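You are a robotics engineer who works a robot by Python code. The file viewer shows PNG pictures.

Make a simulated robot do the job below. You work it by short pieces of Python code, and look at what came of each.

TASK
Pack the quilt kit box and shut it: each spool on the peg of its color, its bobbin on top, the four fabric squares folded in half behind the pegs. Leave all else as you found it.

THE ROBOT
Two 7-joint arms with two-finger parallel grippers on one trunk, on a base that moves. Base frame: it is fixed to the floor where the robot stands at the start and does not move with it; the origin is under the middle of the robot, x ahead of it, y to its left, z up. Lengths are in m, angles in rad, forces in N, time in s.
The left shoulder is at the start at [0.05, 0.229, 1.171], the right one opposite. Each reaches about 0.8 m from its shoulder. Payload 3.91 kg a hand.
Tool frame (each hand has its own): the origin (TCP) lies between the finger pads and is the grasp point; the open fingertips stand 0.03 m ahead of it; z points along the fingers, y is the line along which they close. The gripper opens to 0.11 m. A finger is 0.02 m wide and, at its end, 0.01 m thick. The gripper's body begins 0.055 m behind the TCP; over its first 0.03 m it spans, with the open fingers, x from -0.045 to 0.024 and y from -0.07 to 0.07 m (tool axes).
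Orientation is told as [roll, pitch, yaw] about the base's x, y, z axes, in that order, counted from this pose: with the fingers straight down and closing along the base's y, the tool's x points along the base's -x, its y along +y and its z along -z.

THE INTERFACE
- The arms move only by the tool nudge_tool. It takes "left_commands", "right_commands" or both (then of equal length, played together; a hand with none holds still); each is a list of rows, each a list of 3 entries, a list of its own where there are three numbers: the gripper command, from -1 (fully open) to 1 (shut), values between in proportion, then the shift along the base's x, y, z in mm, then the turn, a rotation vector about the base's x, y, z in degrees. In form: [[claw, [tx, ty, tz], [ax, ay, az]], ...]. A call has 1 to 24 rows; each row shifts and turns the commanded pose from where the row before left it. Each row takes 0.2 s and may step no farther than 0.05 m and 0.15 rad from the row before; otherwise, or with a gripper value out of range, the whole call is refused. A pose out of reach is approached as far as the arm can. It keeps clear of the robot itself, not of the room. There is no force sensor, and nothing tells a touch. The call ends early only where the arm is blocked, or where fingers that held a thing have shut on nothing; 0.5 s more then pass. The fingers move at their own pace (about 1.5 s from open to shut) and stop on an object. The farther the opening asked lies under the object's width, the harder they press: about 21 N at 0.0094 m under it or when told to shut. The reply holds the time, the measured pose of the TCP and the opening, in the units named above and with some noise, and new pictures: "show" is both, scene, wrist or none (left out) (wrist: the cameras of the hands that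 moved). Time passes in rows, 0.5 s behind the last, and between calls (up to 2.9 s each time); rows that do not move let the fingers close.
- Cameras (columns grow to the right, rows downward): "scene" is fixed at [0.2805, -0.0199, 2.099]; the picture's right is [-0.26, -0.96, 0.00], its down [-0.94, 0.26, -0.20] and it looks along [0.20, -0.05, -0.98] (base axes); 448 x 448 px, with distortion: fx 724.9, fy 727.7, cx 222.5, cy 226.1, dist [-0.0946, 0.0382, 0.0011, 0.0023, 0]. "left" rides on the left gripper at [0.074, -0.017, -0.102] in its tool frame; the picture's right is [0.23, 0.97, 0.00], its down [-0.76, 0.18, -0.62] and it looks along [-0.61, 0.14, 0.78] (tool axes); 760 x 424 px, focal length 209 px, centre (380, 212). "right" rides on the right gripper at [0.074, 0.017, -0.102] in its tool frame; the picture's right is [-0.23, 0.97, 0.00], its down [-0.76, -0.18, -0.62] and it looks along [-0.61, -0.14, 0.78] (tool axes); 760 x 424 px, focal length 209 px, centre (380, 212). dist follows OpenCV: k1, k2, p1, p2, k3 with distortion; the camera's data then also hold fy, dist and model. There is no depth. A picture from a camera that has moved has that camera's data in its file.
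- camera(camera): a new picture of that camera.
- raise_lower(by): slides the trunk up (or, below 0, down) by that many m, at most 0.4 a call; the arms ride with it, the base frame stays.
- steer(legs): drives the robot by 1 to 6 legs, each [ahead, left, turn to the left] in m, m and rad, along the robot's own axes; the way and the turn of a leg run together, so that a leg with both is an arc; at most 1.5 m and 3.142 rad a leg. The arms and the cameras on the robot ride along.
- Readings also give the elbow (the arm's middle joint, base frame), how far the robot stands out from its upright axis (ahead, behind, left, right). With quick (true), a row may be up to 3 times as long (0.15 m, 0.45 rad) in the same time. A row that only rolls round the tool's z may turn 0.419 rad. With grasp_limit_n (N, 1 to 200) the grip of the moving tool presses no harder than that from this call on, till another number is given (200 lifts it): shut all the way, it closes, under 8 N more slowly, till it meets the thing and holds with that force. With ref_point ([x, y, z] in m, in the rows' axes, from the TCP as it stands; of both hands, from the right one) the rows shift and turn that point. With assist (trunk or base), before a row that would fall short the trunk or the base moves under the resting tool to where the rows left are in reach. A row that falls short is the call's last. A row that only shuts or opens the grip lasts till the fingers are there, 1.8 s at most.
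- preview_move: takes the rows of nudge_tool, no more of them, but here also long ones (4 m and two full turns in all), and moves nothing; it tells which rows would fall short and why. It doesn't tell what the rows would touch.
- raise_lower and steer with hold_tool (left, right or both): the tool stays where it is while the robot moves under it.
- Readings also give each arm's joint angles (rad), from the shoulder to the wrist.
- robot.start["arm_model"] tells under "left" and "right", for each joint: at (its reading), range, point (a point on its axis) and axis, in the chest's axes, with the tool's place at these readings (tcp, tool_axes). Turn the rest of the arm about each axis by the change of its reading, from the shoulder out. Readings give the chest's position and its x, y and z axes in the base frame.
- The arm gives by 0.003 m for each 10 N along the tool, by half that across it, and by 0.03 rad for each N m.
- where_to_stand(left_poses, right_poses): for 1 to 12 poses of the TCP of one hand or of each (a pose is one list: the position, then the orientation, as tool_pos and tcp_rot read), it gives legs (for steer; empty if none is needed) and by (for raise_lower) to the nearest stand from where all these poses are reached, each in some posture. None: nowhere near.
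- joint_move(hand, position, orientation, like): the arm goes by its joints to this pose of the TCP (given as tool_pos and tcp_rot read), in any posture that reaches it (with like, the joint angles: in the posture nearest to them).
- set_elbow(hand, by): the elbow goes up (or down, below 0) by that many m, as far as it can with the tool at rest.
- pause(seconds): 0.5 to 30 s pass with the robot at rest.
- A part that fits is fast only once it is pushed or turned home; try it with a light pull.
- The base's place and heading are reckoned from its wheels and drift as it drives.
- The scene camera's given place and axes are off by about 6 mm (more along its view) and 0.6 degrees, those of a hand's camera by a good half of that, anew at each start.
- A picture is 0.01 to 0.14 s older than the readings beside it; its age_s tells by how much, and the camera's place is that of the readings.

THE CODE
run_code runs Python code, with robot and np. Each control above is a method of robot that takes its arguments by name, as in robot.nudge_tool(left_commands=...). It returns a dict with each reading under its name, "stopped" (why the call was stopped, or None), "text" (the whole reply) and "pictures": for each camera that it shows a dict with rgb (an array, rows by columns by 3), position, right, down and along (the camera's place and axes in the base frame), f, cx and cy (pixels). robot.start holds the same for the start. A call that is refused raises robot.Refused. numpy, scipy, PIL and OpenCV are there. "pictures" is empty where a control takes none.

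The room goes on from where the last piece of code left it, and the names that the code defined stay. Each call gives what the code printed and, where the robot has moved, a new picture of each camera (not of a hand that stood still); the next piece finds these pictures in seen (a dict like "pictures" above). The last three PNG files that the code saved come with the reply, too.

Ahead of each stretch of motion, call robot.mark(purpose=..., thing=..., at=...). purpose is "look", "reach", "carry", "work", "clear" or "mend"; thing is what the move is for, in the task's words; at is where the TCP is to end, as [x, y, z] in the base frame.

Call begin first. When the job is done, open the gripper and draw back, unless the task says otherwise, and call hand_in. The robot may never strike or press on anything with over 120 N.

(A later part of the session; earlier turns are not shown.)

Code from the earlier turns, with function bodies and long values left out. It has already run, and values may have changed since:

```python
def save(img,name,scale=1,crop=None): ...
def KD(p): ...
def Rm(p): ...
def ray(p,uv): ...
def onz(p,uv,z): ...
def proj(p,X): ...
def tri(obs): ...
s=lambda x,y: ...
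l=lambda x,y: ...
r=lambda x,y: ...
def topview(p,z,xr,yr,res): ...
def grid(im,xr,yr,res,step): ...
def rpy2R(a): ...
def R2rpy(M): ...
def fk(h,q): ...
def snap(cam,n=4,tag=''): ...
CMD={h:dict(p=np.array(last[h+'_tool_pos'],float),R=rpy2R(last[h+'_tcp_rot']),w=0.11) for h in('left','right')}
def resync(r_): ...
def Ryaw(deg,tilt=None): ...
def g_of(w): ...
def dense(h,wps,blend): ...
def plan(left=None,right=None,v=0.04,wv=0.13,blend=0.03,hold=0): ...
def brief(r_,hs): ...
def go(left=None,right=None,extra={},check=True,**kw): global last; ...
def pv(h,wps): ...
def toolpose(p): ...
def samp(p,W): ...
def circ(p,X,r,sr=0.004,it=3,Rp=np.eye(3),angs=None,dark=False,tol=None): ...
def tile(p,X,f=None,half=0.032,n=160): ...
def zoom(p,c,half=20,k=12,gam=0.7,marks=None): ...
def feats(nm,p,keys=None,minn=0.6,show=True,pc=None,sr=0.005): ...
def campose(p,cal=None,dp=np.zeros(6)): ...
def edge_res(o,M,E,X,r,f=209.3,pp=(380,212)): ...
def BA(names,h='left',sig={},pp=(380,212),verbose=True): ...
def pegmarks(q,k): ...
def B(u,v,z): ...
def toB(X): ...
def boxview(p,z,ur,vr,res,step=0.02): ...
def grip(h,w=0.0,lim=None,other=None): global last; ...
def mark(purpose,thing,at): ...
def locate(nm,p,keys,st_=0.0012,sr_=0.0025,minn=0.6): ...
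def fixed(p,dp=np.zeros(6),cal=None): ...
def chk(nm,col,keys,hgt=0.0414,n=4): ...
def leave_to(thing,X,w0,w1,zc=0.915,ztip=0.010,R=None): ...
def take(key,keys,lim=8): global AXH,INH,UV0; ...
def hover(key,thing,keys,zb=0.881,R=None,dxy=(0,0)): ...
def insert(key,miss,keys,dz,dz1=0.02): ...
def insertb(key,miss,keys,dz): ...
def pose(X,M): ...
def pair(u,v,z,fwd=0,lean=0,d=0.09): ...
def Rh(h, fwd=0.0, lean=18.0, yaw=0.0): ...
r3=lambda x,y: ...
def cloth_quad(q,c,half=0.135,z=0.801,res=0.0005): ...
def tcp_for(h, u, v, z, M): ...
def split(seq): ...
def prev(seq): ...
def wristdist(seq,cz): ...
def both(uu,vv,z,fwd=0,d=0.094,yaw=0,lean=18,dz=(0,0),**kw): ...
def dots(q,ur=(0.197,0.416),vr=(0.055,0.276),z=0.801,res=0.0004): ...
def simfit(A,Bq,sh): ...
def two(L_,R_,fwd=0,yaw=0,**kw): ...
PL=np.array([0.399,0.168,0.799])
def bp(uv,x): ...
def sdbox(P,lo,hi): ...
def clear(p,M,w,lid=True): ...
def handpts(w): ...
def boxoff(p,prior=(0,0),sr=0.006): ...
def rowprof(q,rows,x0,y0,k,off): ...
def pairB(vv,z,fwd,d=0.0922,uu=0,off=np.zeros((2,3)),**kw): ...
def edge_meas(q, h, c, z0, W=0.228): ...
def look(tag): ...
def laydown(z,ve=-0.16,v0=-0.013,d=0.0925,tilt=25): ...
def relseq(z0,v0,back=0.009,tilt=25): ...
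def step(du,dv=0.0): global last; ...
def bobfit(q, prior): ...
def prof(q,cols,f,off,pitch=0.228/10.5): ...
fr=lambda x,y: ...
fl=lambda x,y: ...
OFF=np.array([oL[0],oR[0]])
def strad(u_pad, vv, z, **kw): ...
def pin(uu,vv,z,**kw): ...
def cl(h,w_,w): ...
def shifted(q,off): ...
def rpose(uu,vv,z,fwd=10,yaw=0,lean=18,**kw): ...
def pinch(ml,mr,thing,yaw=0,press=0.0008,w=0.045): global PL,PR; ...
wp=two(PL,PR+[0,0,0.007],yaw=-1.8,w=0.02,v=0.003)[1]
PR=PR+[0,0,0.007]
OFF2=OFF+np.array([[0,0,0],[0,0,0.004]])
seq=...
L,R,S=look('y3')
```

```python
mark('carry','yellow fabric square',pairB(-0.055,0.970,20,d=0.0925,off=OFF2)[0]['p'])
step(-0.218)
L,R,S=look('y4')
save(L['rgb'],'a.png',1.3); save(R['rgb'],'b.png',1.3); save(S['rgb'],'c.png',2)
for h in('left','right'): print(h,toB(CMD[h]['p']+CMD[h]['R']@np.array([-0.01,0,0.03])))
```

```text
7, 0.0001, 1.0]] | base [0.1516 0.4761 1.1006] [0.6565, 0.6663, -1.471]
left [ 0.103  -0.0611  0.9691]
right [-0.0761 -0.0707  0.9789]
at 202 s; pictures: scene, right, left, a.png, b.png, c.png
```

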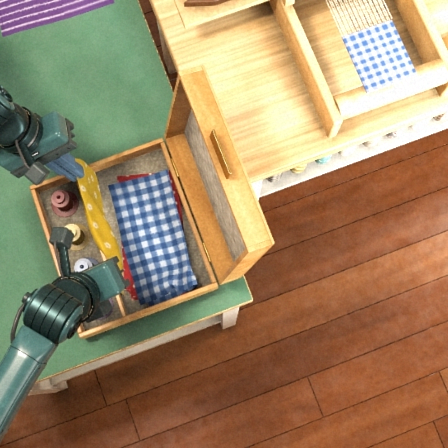

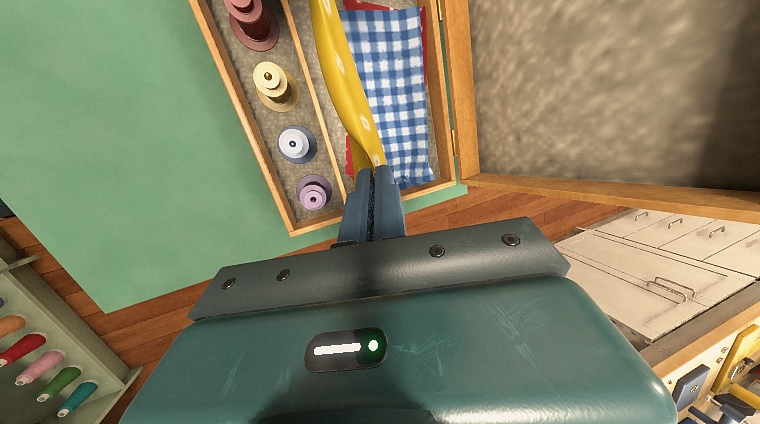

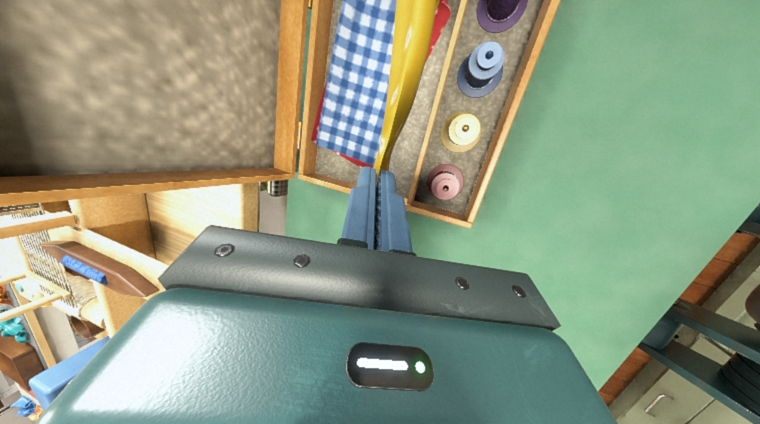

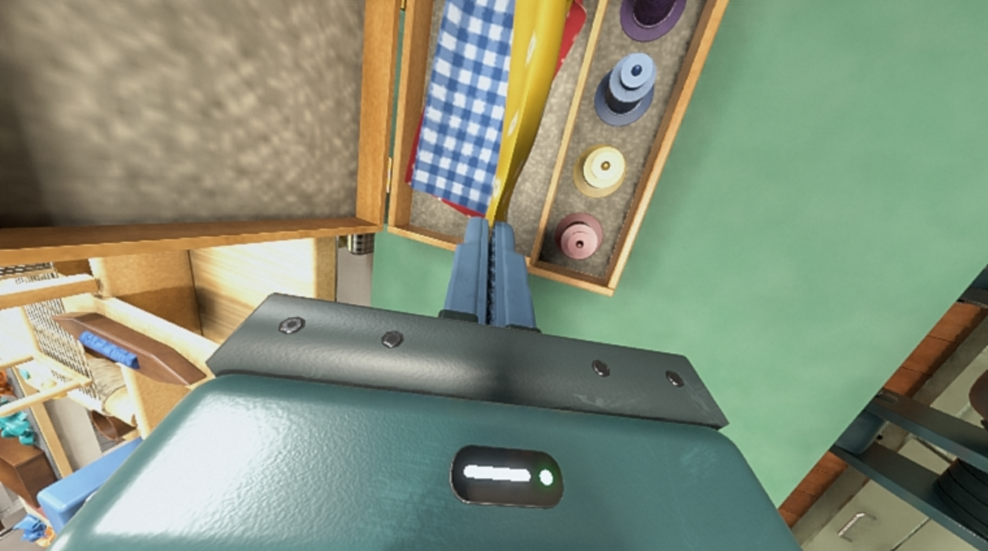

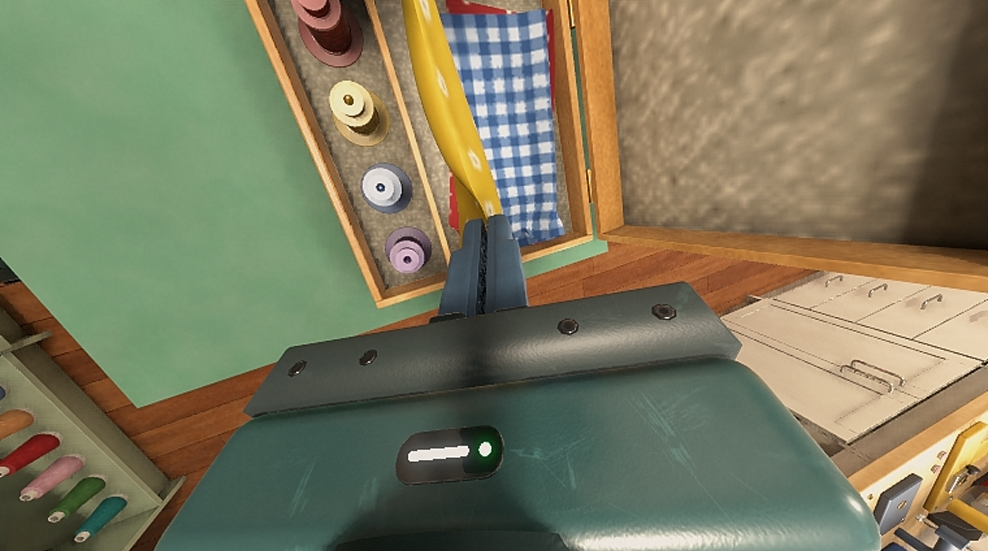

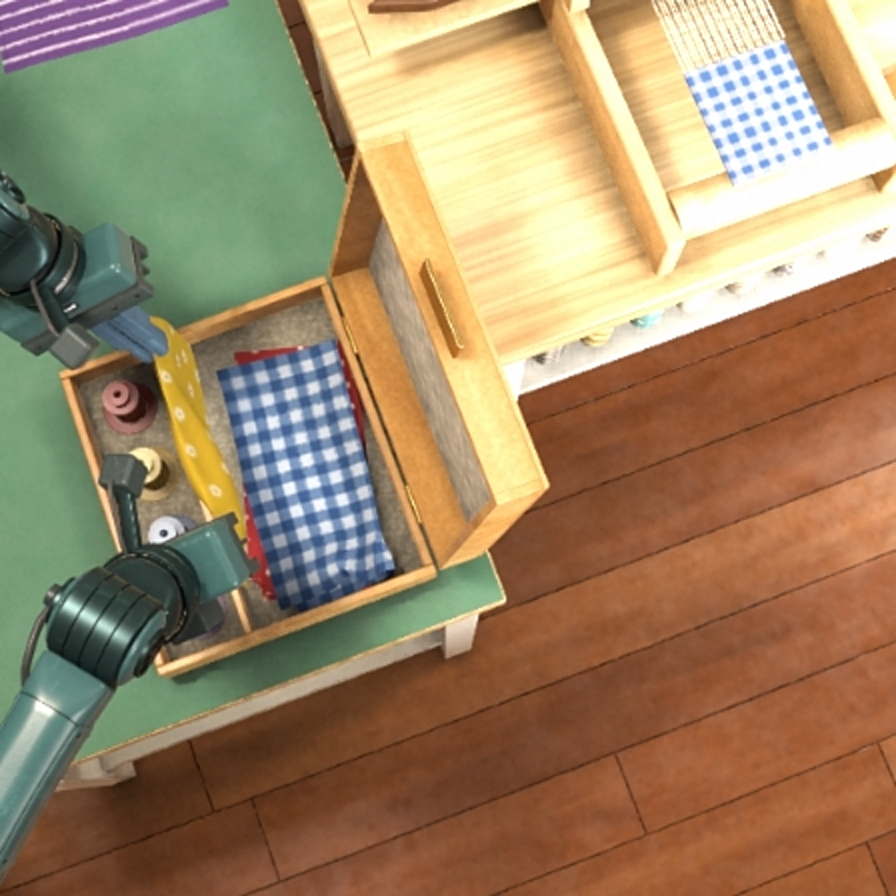

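```python
oL=bobfit(fixed(L),OFF[0]); oR=bobfit(fixed(R),OFF[1]); print(oL,oR)
oL=bobfit(fixed(L),oL[0]); oR=bobfit(fixed(R),oR[0]); print(oL,oR)
for h,o in(('left',oL[0]),('right',oR[0])): print(h,toB(CMD[h]['p']+CMD[h]['R']@np.array([-0.01,0,0.03]))-o)
a=boxview(shifted(fixed(L),oL[0]),0.846,(-0.16,0.16),(-0.23,0.07),0.0005,0.02)
b=boxview(shifted(fixed(R),oR[0]),0.846,(-0.16,0.16),(-0.23,0.07),0.0005,0.02)
save(np.hstack([a,b]),'a.png',1.2)
```

```text
(array([ 0.0019, -0.0062, -0.0009]), 2) (array([ 0.0071, -0.0131,  0.0047]), 3)
(array([ 0.0021, -0.0059, -0.0002]), 3) (array([ 0.0071, -0.0137,  0.0047]), 2)
left [ 0.1008 -0.0552  0.9693]
right [-0.0832 -0.057   0.9742]
at 202 s; pictures: a.png
```

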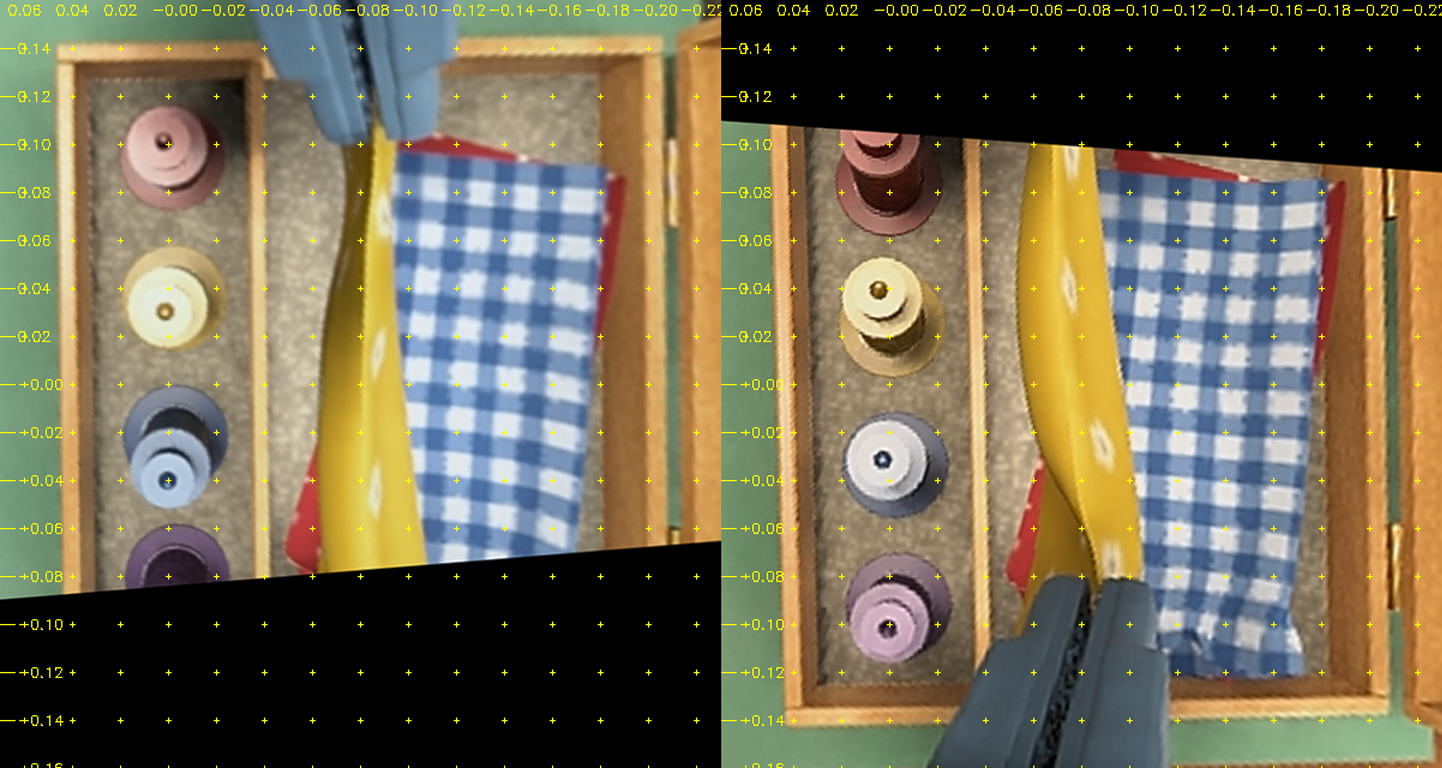

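```python
OFF=np.array([[0.002,-0.006,-0.0005],[0.007,-0.0134,0.0047]]); OFF2=OFF+np.array([[0,0,0],[0,0,0.004]])
seq=[pairB(-0.035,0.965,20,d=0.0922,uu=0.003,off=OFF2,v=0.012),pairB(-0.014,0.957,20,d=0.0922,off=OFF2,v=0.01)]
mark('carry','yellow fabric square',seq[-1][0]['p'])
go(**split(seq),blend=0.008)
L,R,S=look('y5')
a=boxview(shifted(fixed(L),OFF[0]),0.855,(-0.16,0.16),(-0.15,0.07),0.0004,0.02)
b=boxview(shifted(fixed(R),OFF[1]),0.855,(-0.16,0.16),(-0.15,0.07),0.0004,0.02)
save(np.hstack([a,b]),'a.png',1.1); save(S['rgb'],'c.png',4,crop=(0,120,260,360))
```

```text
rows 6
left t 204.7 pos [0.6463 0.1772 0.9865] err mm [-0.4  0.1  0.3] rot err deg [ 0.19  0.02 -0.07] w 0.002 q [1.618, 0.257, -1.452, 1.651, -1.787, 1.323, -0.216] elb [0.9809, 0.3419, 1.1169] chest z 1.1008
right t 204.7 pos [0.4692 0.1529 0.9955] err mm [-0.1 -0.1  0.1] rot err deg [0.22 0.14 0.02] w 0.0017 q [1.988, 1.08, -1.878, 1.885, -1.377, 1.112, -0.845] elb [0.188, 0.416, 1.1609] chest z 1.1008
at 205 s; pictures: scene, right, left, a.png, c.png
```

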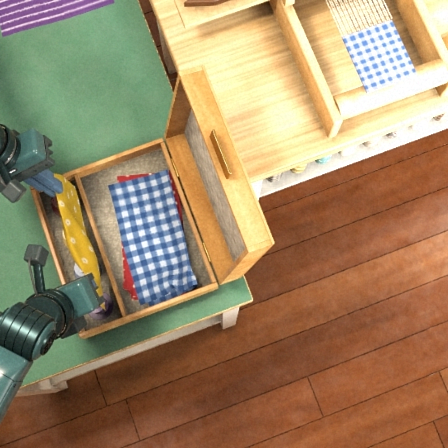

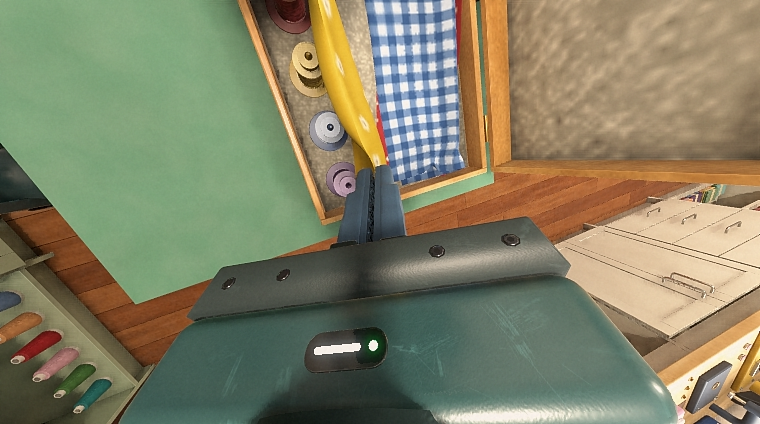

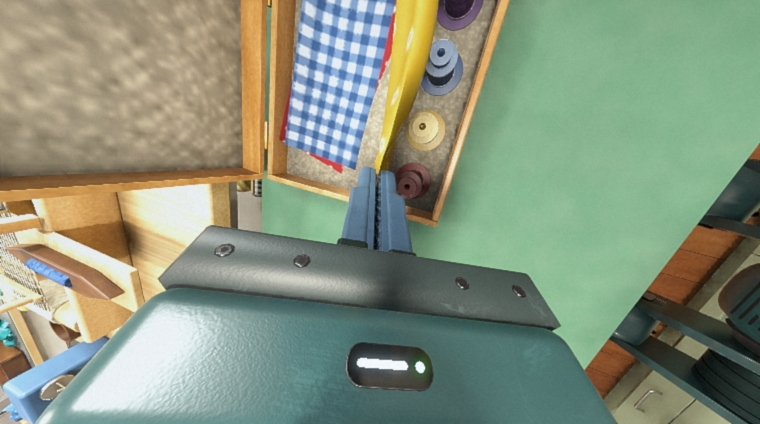

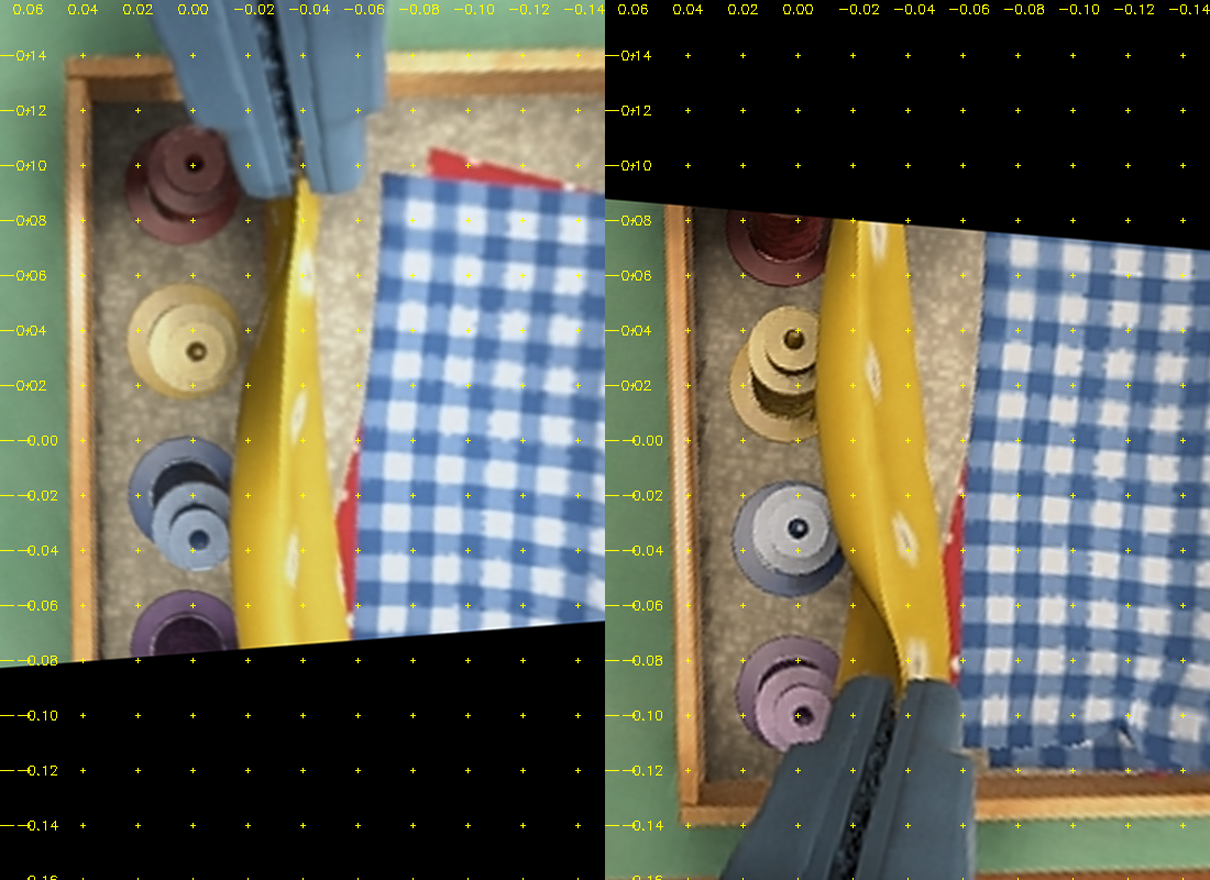

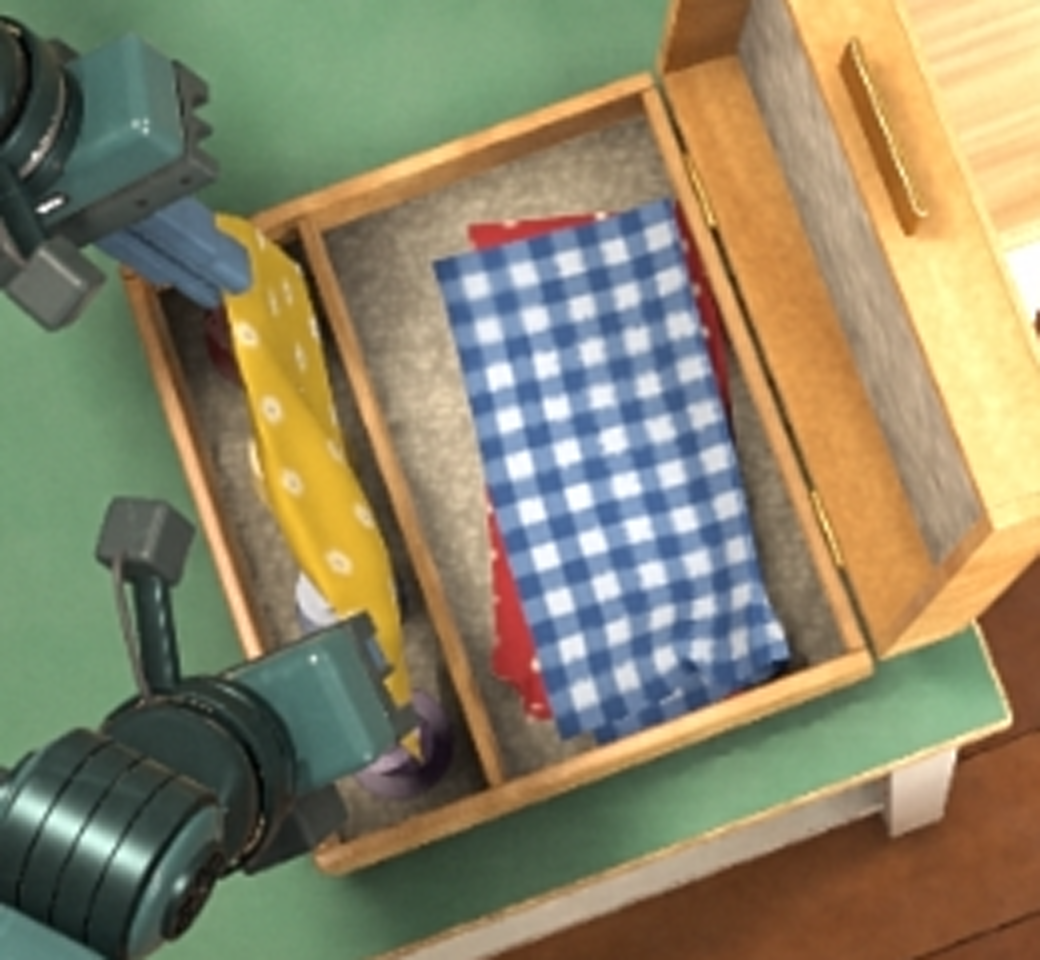

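```python
def layseq(z=0.84,ve=-0.152,v0=-0.018,d=0.0922,tilt=18,off=None,uu=0.0):
    k=dict(d=d,off=OFF2 if off is None else off,uu=uu)
    return [pairB(v0,0.932,20,v=0.01,**k),pairB(-0.034,0.914,20,v=0.012,**k),pairB(-0.075,0.882,20,v=0.018,**k),pairB(-0.12,max(0.853,z+0.014),19,v=0.018,**k),pairB(ve,z,tilt,v=0.012,**k)]
seq=layseq()
prev(seq); wristdist(seq,1.10)
for s_ in seq+[pairB(-0.175,0.836,18,off=OFF),pairB(-0.175,0.87,18,off=OFF)]:
    print(cl('left',s_[0],0.013),cl('right',s_[1],0.013))
```

```text
every row is in reach
[0.443, 0.391]
[0.456, 0.405]
[0.492, 0.445]
[0.537, 0.495]
[0.571, 0.531]
('spool', np.float64(53.4)) ('spool', np.float64(57.4))
('spool', np.float64(36.4)) ('spool', np.float64(40.3))
('divider', np.float64(35.5)) ('divider', np.float64(39.0))
('side', np.float64(41.4)) ('side', np.float64(42.7))
('back', np.float64(31.3)) ('back', np.float64(31.5))
('back', np.float64(8.3)) ('back', np.float64(8.3))
('lid', np.float64(21.1)) ('lid', np.float64(21.1))
at 205 s; pictures: scene
```

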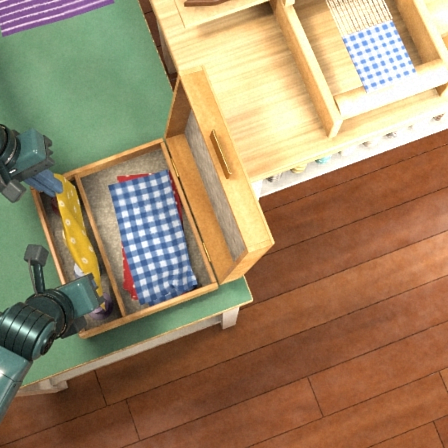

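```python
seq=layseq()[:-1]+[pairB(-0.152,0.838,18,off=OFF,v=0.012)]
mark('work','yellow fabric square',seq[-1][0]['p'])
go(**split(seq),blend=0.008)
L,R,S=look('y6')
def views(z=0.828,name='a.png'):
    a=boxview(shifted(fixed(L),OFF[0]),z,(-0.15,0.15),(-0.22,0.02),0.0004,0.02)
    b=boxview(shifted(fixed(R),OFF[1]),z,(-0.15,0.15),(-0.22,0.02),0.0004,0.02)
    save(np.hstack([a,b]),name,1.1); save(S['rgb'],'c.png',4,crop=(0,120,260,360))
views()
```

```text
rows 15
left t 208.2 pos [0.6597 0.0397 0.868 ] err mm [-0.1  1.   0.4] rot err deg [-0.04 -0.19 -0.04] w 0.002 q [1.421, 0.007, -1.496, 0.869, -1.756, 1.091, -0.764] elb [0.9041, 0.3318, 1.055] chest z 1.1006
right t 208.2 pos [0.4823 0.0148 0.8727] err mm [-0.   0.3 -0.1] rot err deg [-0.3  -0.1  -0.01] w 0.0017 q [1.618, 0.691, -1.857, 1.173, -1.258, 0.935, -1.227] elb [0.2791, 0.325, 1.1072] chest z 1.1006
at 208 s; pictures: scene, right, left, a.png, c.png
```

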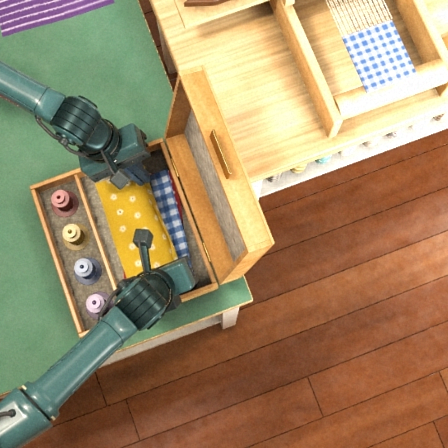

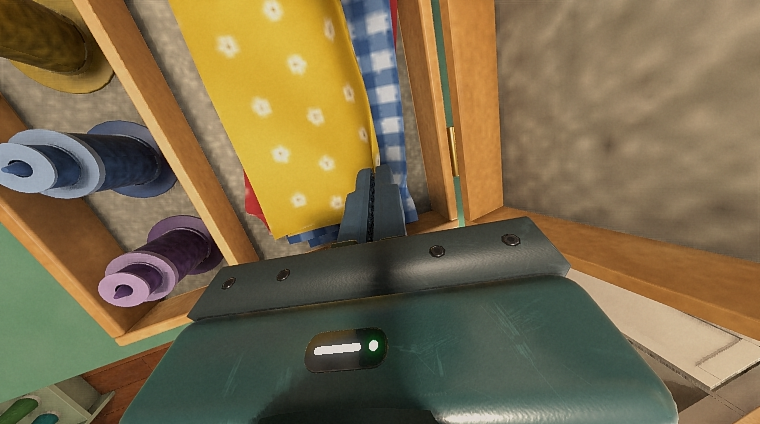

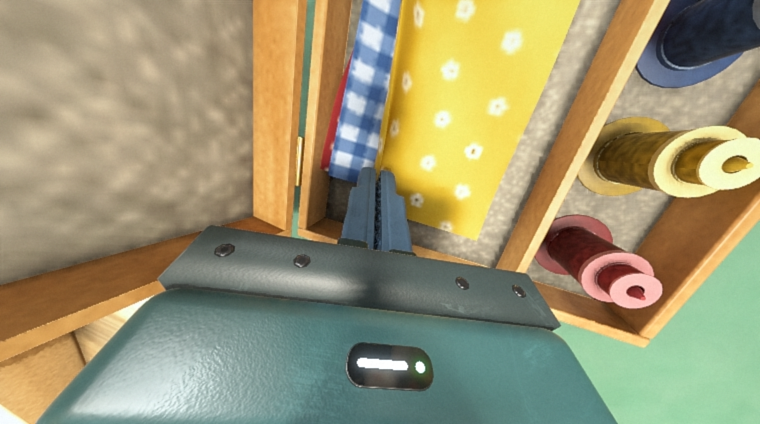

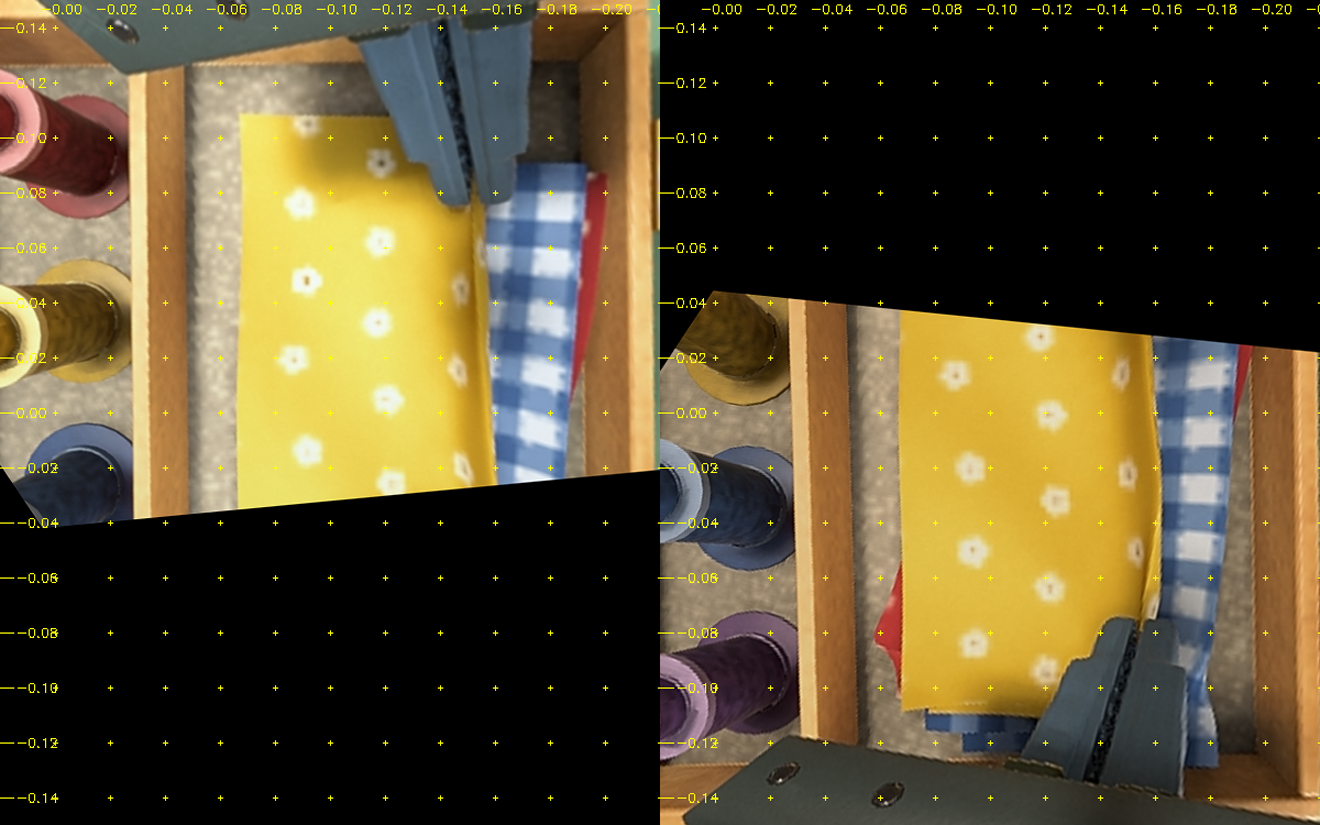

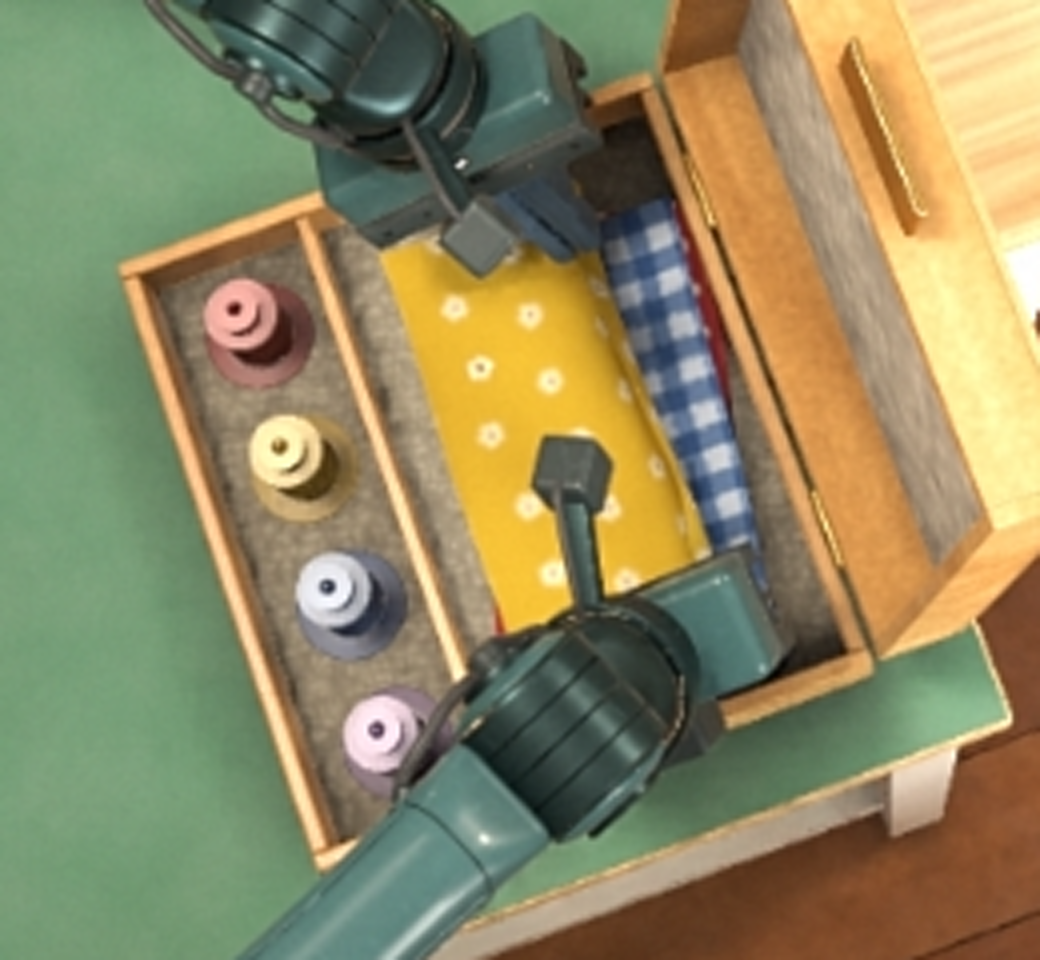

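```python
seq=[pairB(-0.153,0.838,18,off=OFF,v=0.0005,w=0.013),pairB(-0.173,0.839,18,off=OFF,v=0.007,b=0.003),pairB(-0.173,0.865,18,off=OFF,v=0.014,b=0.008),pairB(-0.14,0.92,16,off=OFF,v=0.025)]
prev(seq)
mark('clear','yellow fabric square',seq[-1][0]['p'])
go(**split(seq),blend=0.001)
L,R,S=look('y7'); views()
```

```text
every row is in reach
rows 12
left t 211.4 pos [0.6584 0.0498 0.95  ] err mm [-0.3  0.2  0.1] rot err deg [-0.12  0.02 -0.06] w 0.0133 q [1.552, 0.03, -1.435, 0.93, -1.679, 1.248, -0.726] elb [0.912, 0.329, 1.097] chest z 1.1004
right t 211.4 pos [0.481  0.0255 0.9549] err mm [-0.3  0.1 -0.2] rot err deg [-0.31 -0.2  -0.09] w 0.0134 q [1.782, 0.717, -1.85, 1.218, -1.203, 1.108, -1.182] elb [0.2719, 0.3327, 1.1471] chest z 1.1004
at 211 s; pictures: scene, right, left, a.png, c.png
```

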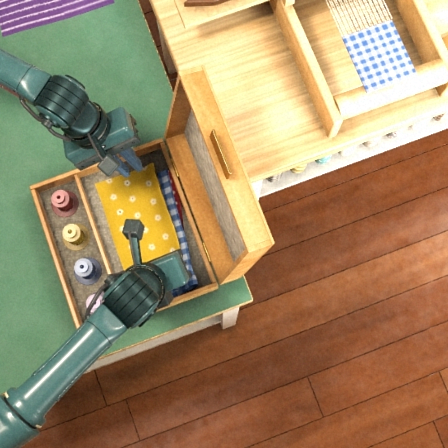

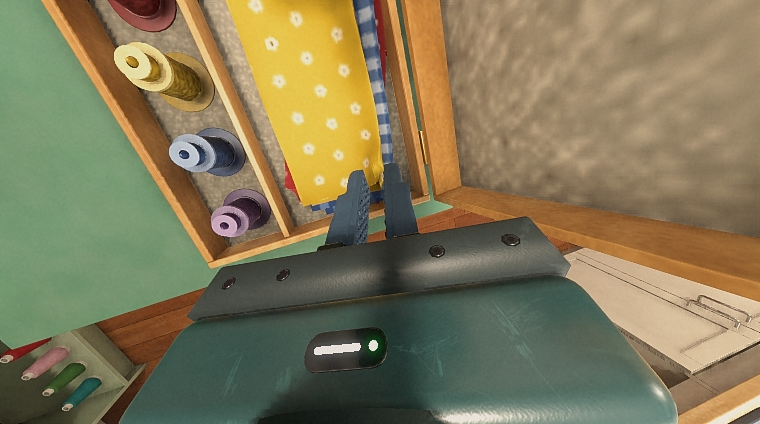

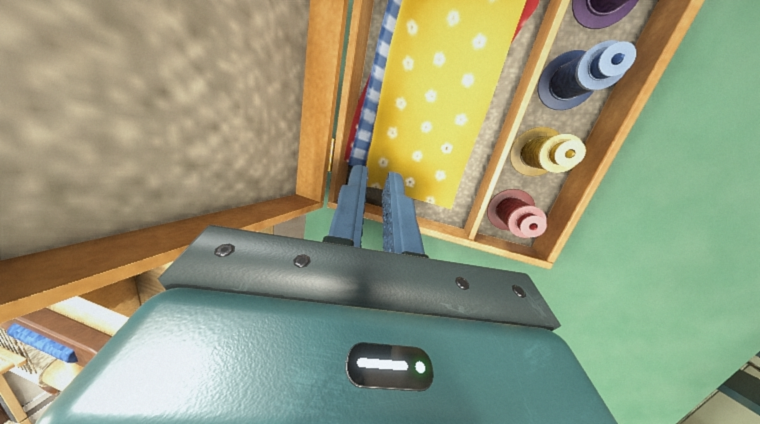

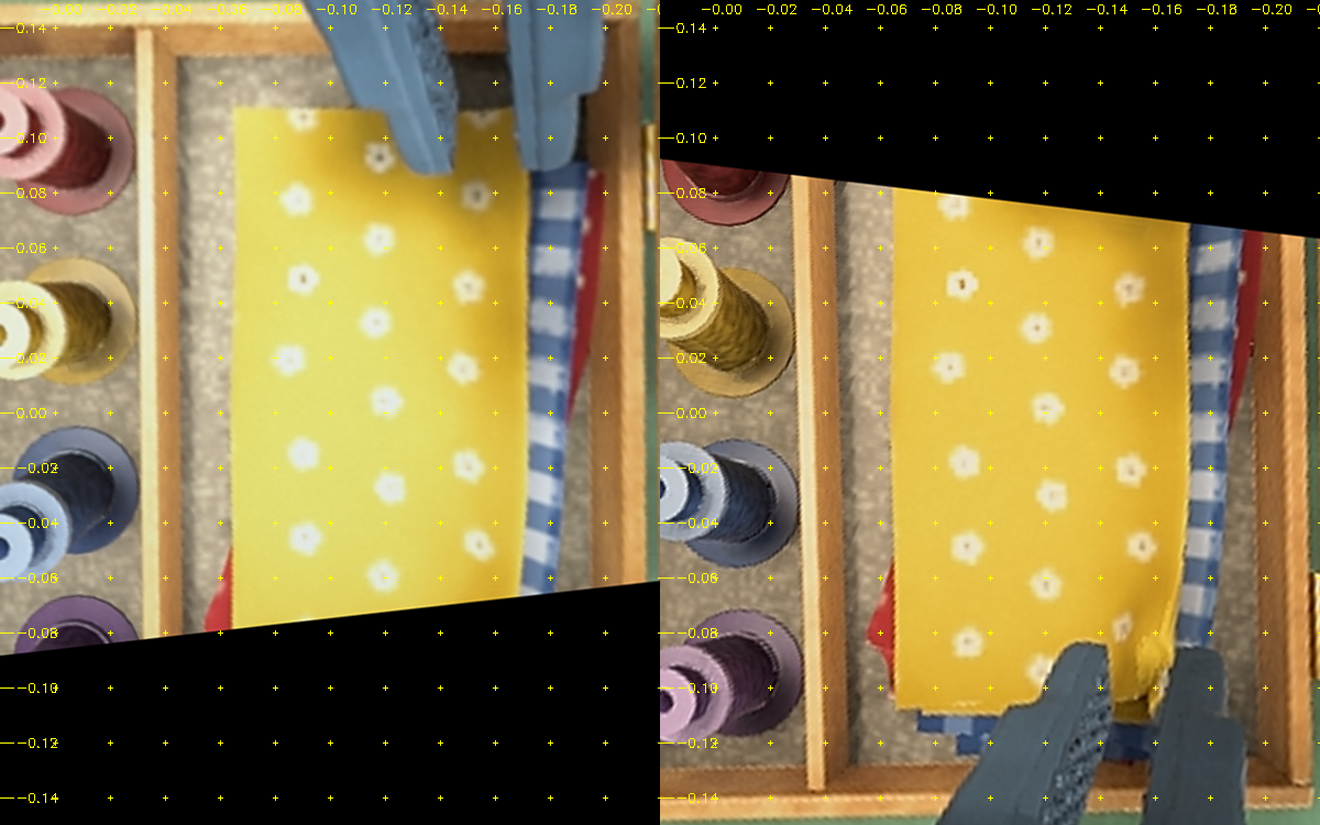

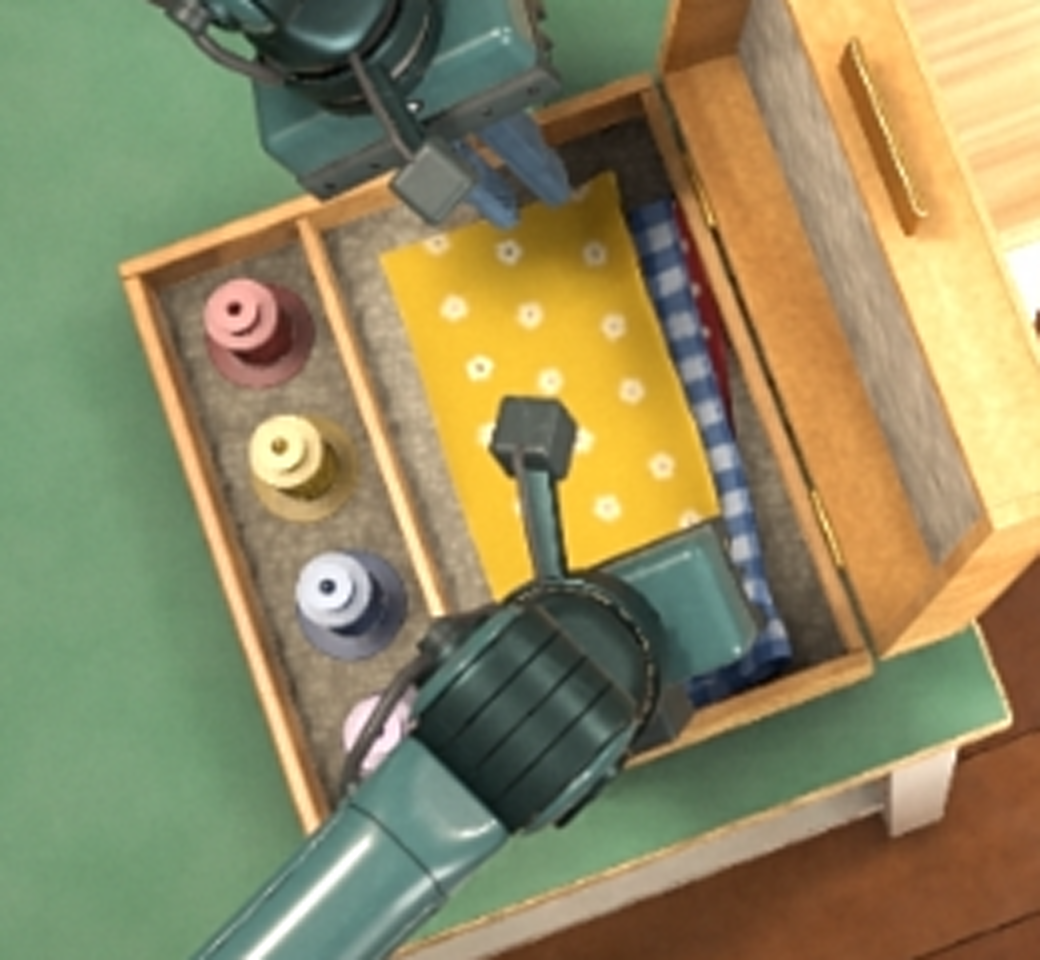

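```python
R=snap('right',8,'y7b'); L=snap('left',8,'y7b')
save(zoom(R,(340,180),65,8,0.9),'a.png'); save(zoom(L,(405,170),65,8,1.3),'b.png')
```

```text
at 211 s; pictures: a.png, b.png
```

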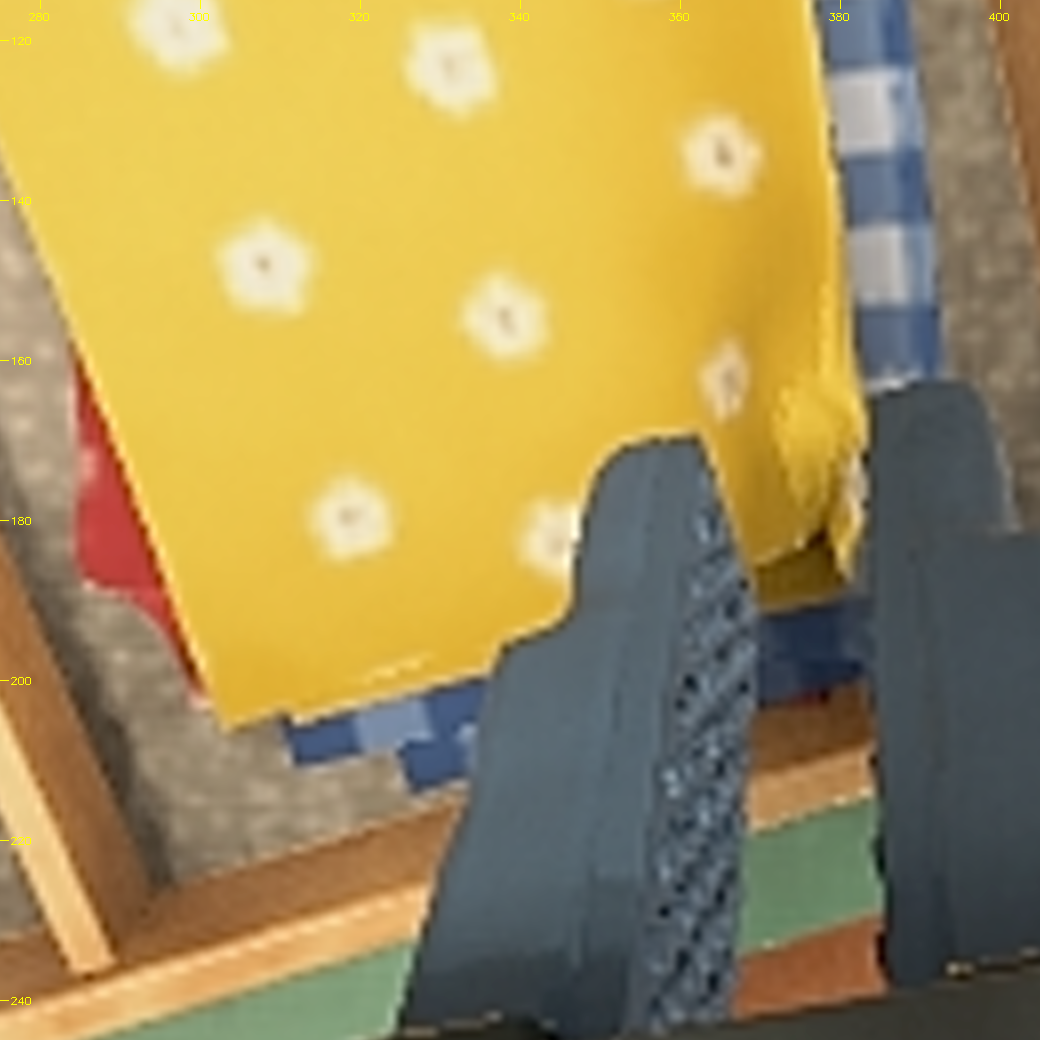

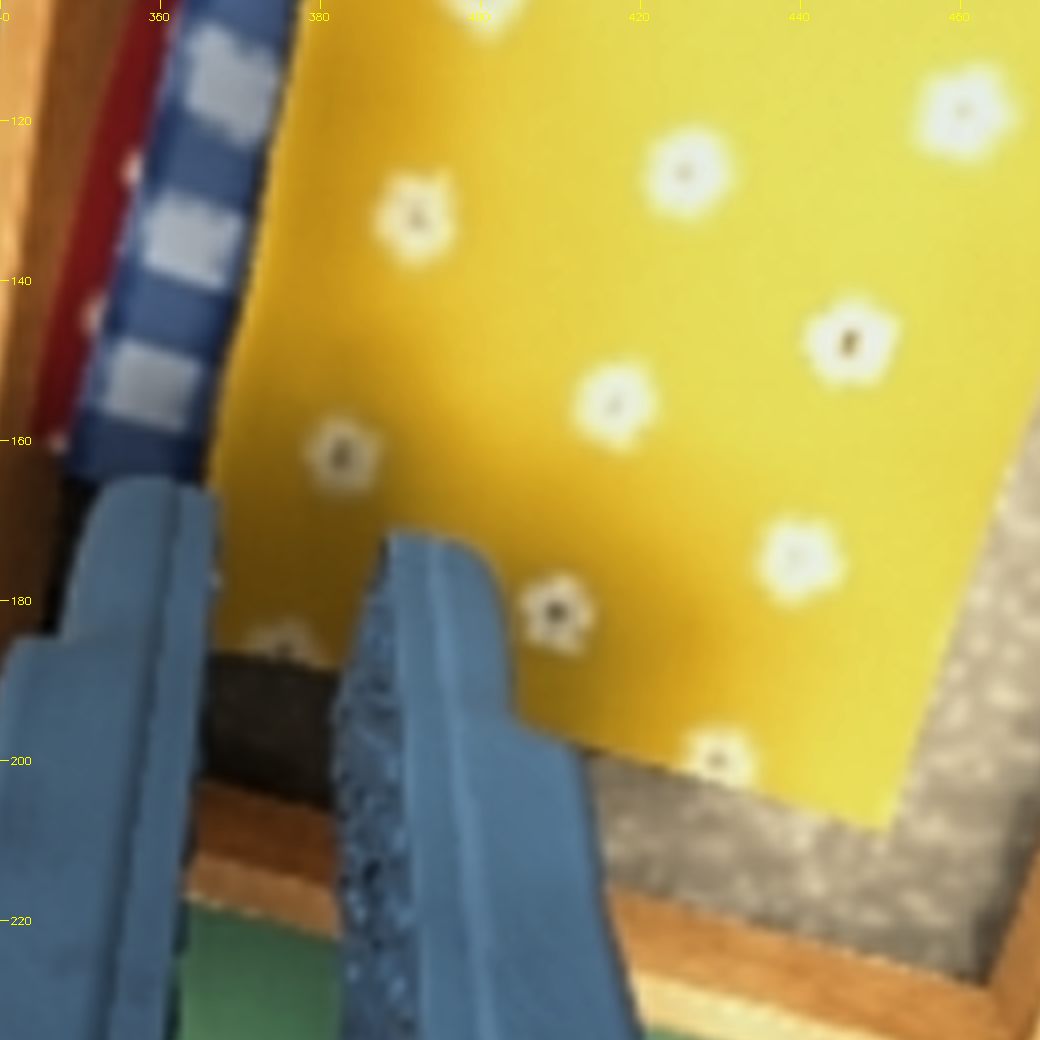

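```python
q=shifted(fixed(R),OFF[1]); print(toB(q['position']))
for name,px in dict(corner=(303,206),lowcorner=(312,205),edge=(337,199),lowedge=(375,191),tunnel=(378,182.5),t2=(369,185.5),tip=(381,187),crest=(380,166)).items():
    print(name,[np.round(toB(onz(q,px,z)),4).tolist() for z in(0.822,0.835,0.85)])
```

```text
[-0.0567 -0.118   1.0725]
corner [[-0.1088, -0.0645, 0.822], [-0.1061, -0.0673, 0.835], [-0.1029, -0.0705, 0.85]]
lowcorner [[-0.1104, -0.0746, 0.822], [-0.1077, -0.0768, 0.835], [-0.1044, -0.0794, 0.85]]
edge [[-0.1115, -0.1044, 0.822], [-0.1086, -0.1051, 0.835], [-0.1053, -0.1059, 0.85]]
lowedge [[-0.1144, -0.1514, 0.822], [-0.1114, -0.1497, 0.835], [-0.108, -0.1477, 0.85]]
tunnel [[-0.1052, -0.1575, 0.822], [-0.1027, -0.1554, 0.835], [-0.0998, -0.1531, 0.85]]
t2 [[-0.1059, -0.1458, 0.822], [-0.1033, -0.1444, 0.835], [-0.1004, -0.1427, 0.85]]
tip [[-0.1116, -0.1598, 0.822], [-0.1087, -0.1576, 0.835], [-0.1055, -0.1551, 0.85]]
crest [[-0.0866, -0.1644, 0.822], [-0.0851, -0.162, 0.835], [-0.0833, -0.1592, 0.85]]
at 211 s; pictures: none, as the robot has not moved
```

```python
for du in(0.24,0.25):
    seq=[both(0.42-du,-0.11,0.91,fwd=10,yaw=-1,w=0.04),both(0.572-du,-0.104,0.85,yaw=-2.3,w=0.05),both(0.572-du,-0.104,0.80,yaw=-2.3,w=0.05)]
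    prev(seq); wristdist(seq,1.10)
```

```text
every row is in reach
[0.506, 0.506]
[0.549, 0.583]
[0.555, 0.589]
every row is in reach
[0.507, 0.504]
[0.547, 0.579]
[0.553, 0.584]
at 211 s; pictures: scene
```

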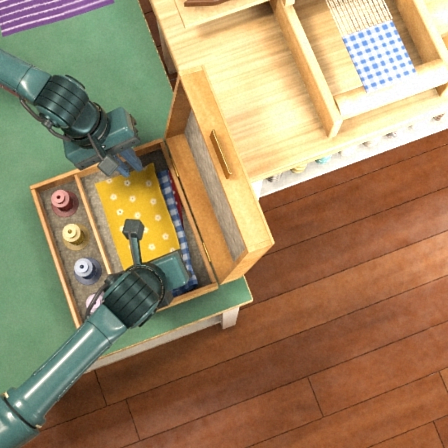

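```python
mark('reach','purple fabric square',both(0.572,-0.104,0.85,yaw=-2.3)[0]['p'])
step(0.249)
S=snap('scene',6,'y8'); R=snap('right',4,'y8')
save(S['rgb'],'c.png',4,crop=(0,120,260,360))
```

```text
0.0, 1.0]] | base [0.3948 0.4761 1.1003] [0.8989, 0.6889, -1.473]
at 214 s; pictures: scene, right, left, c.png
```

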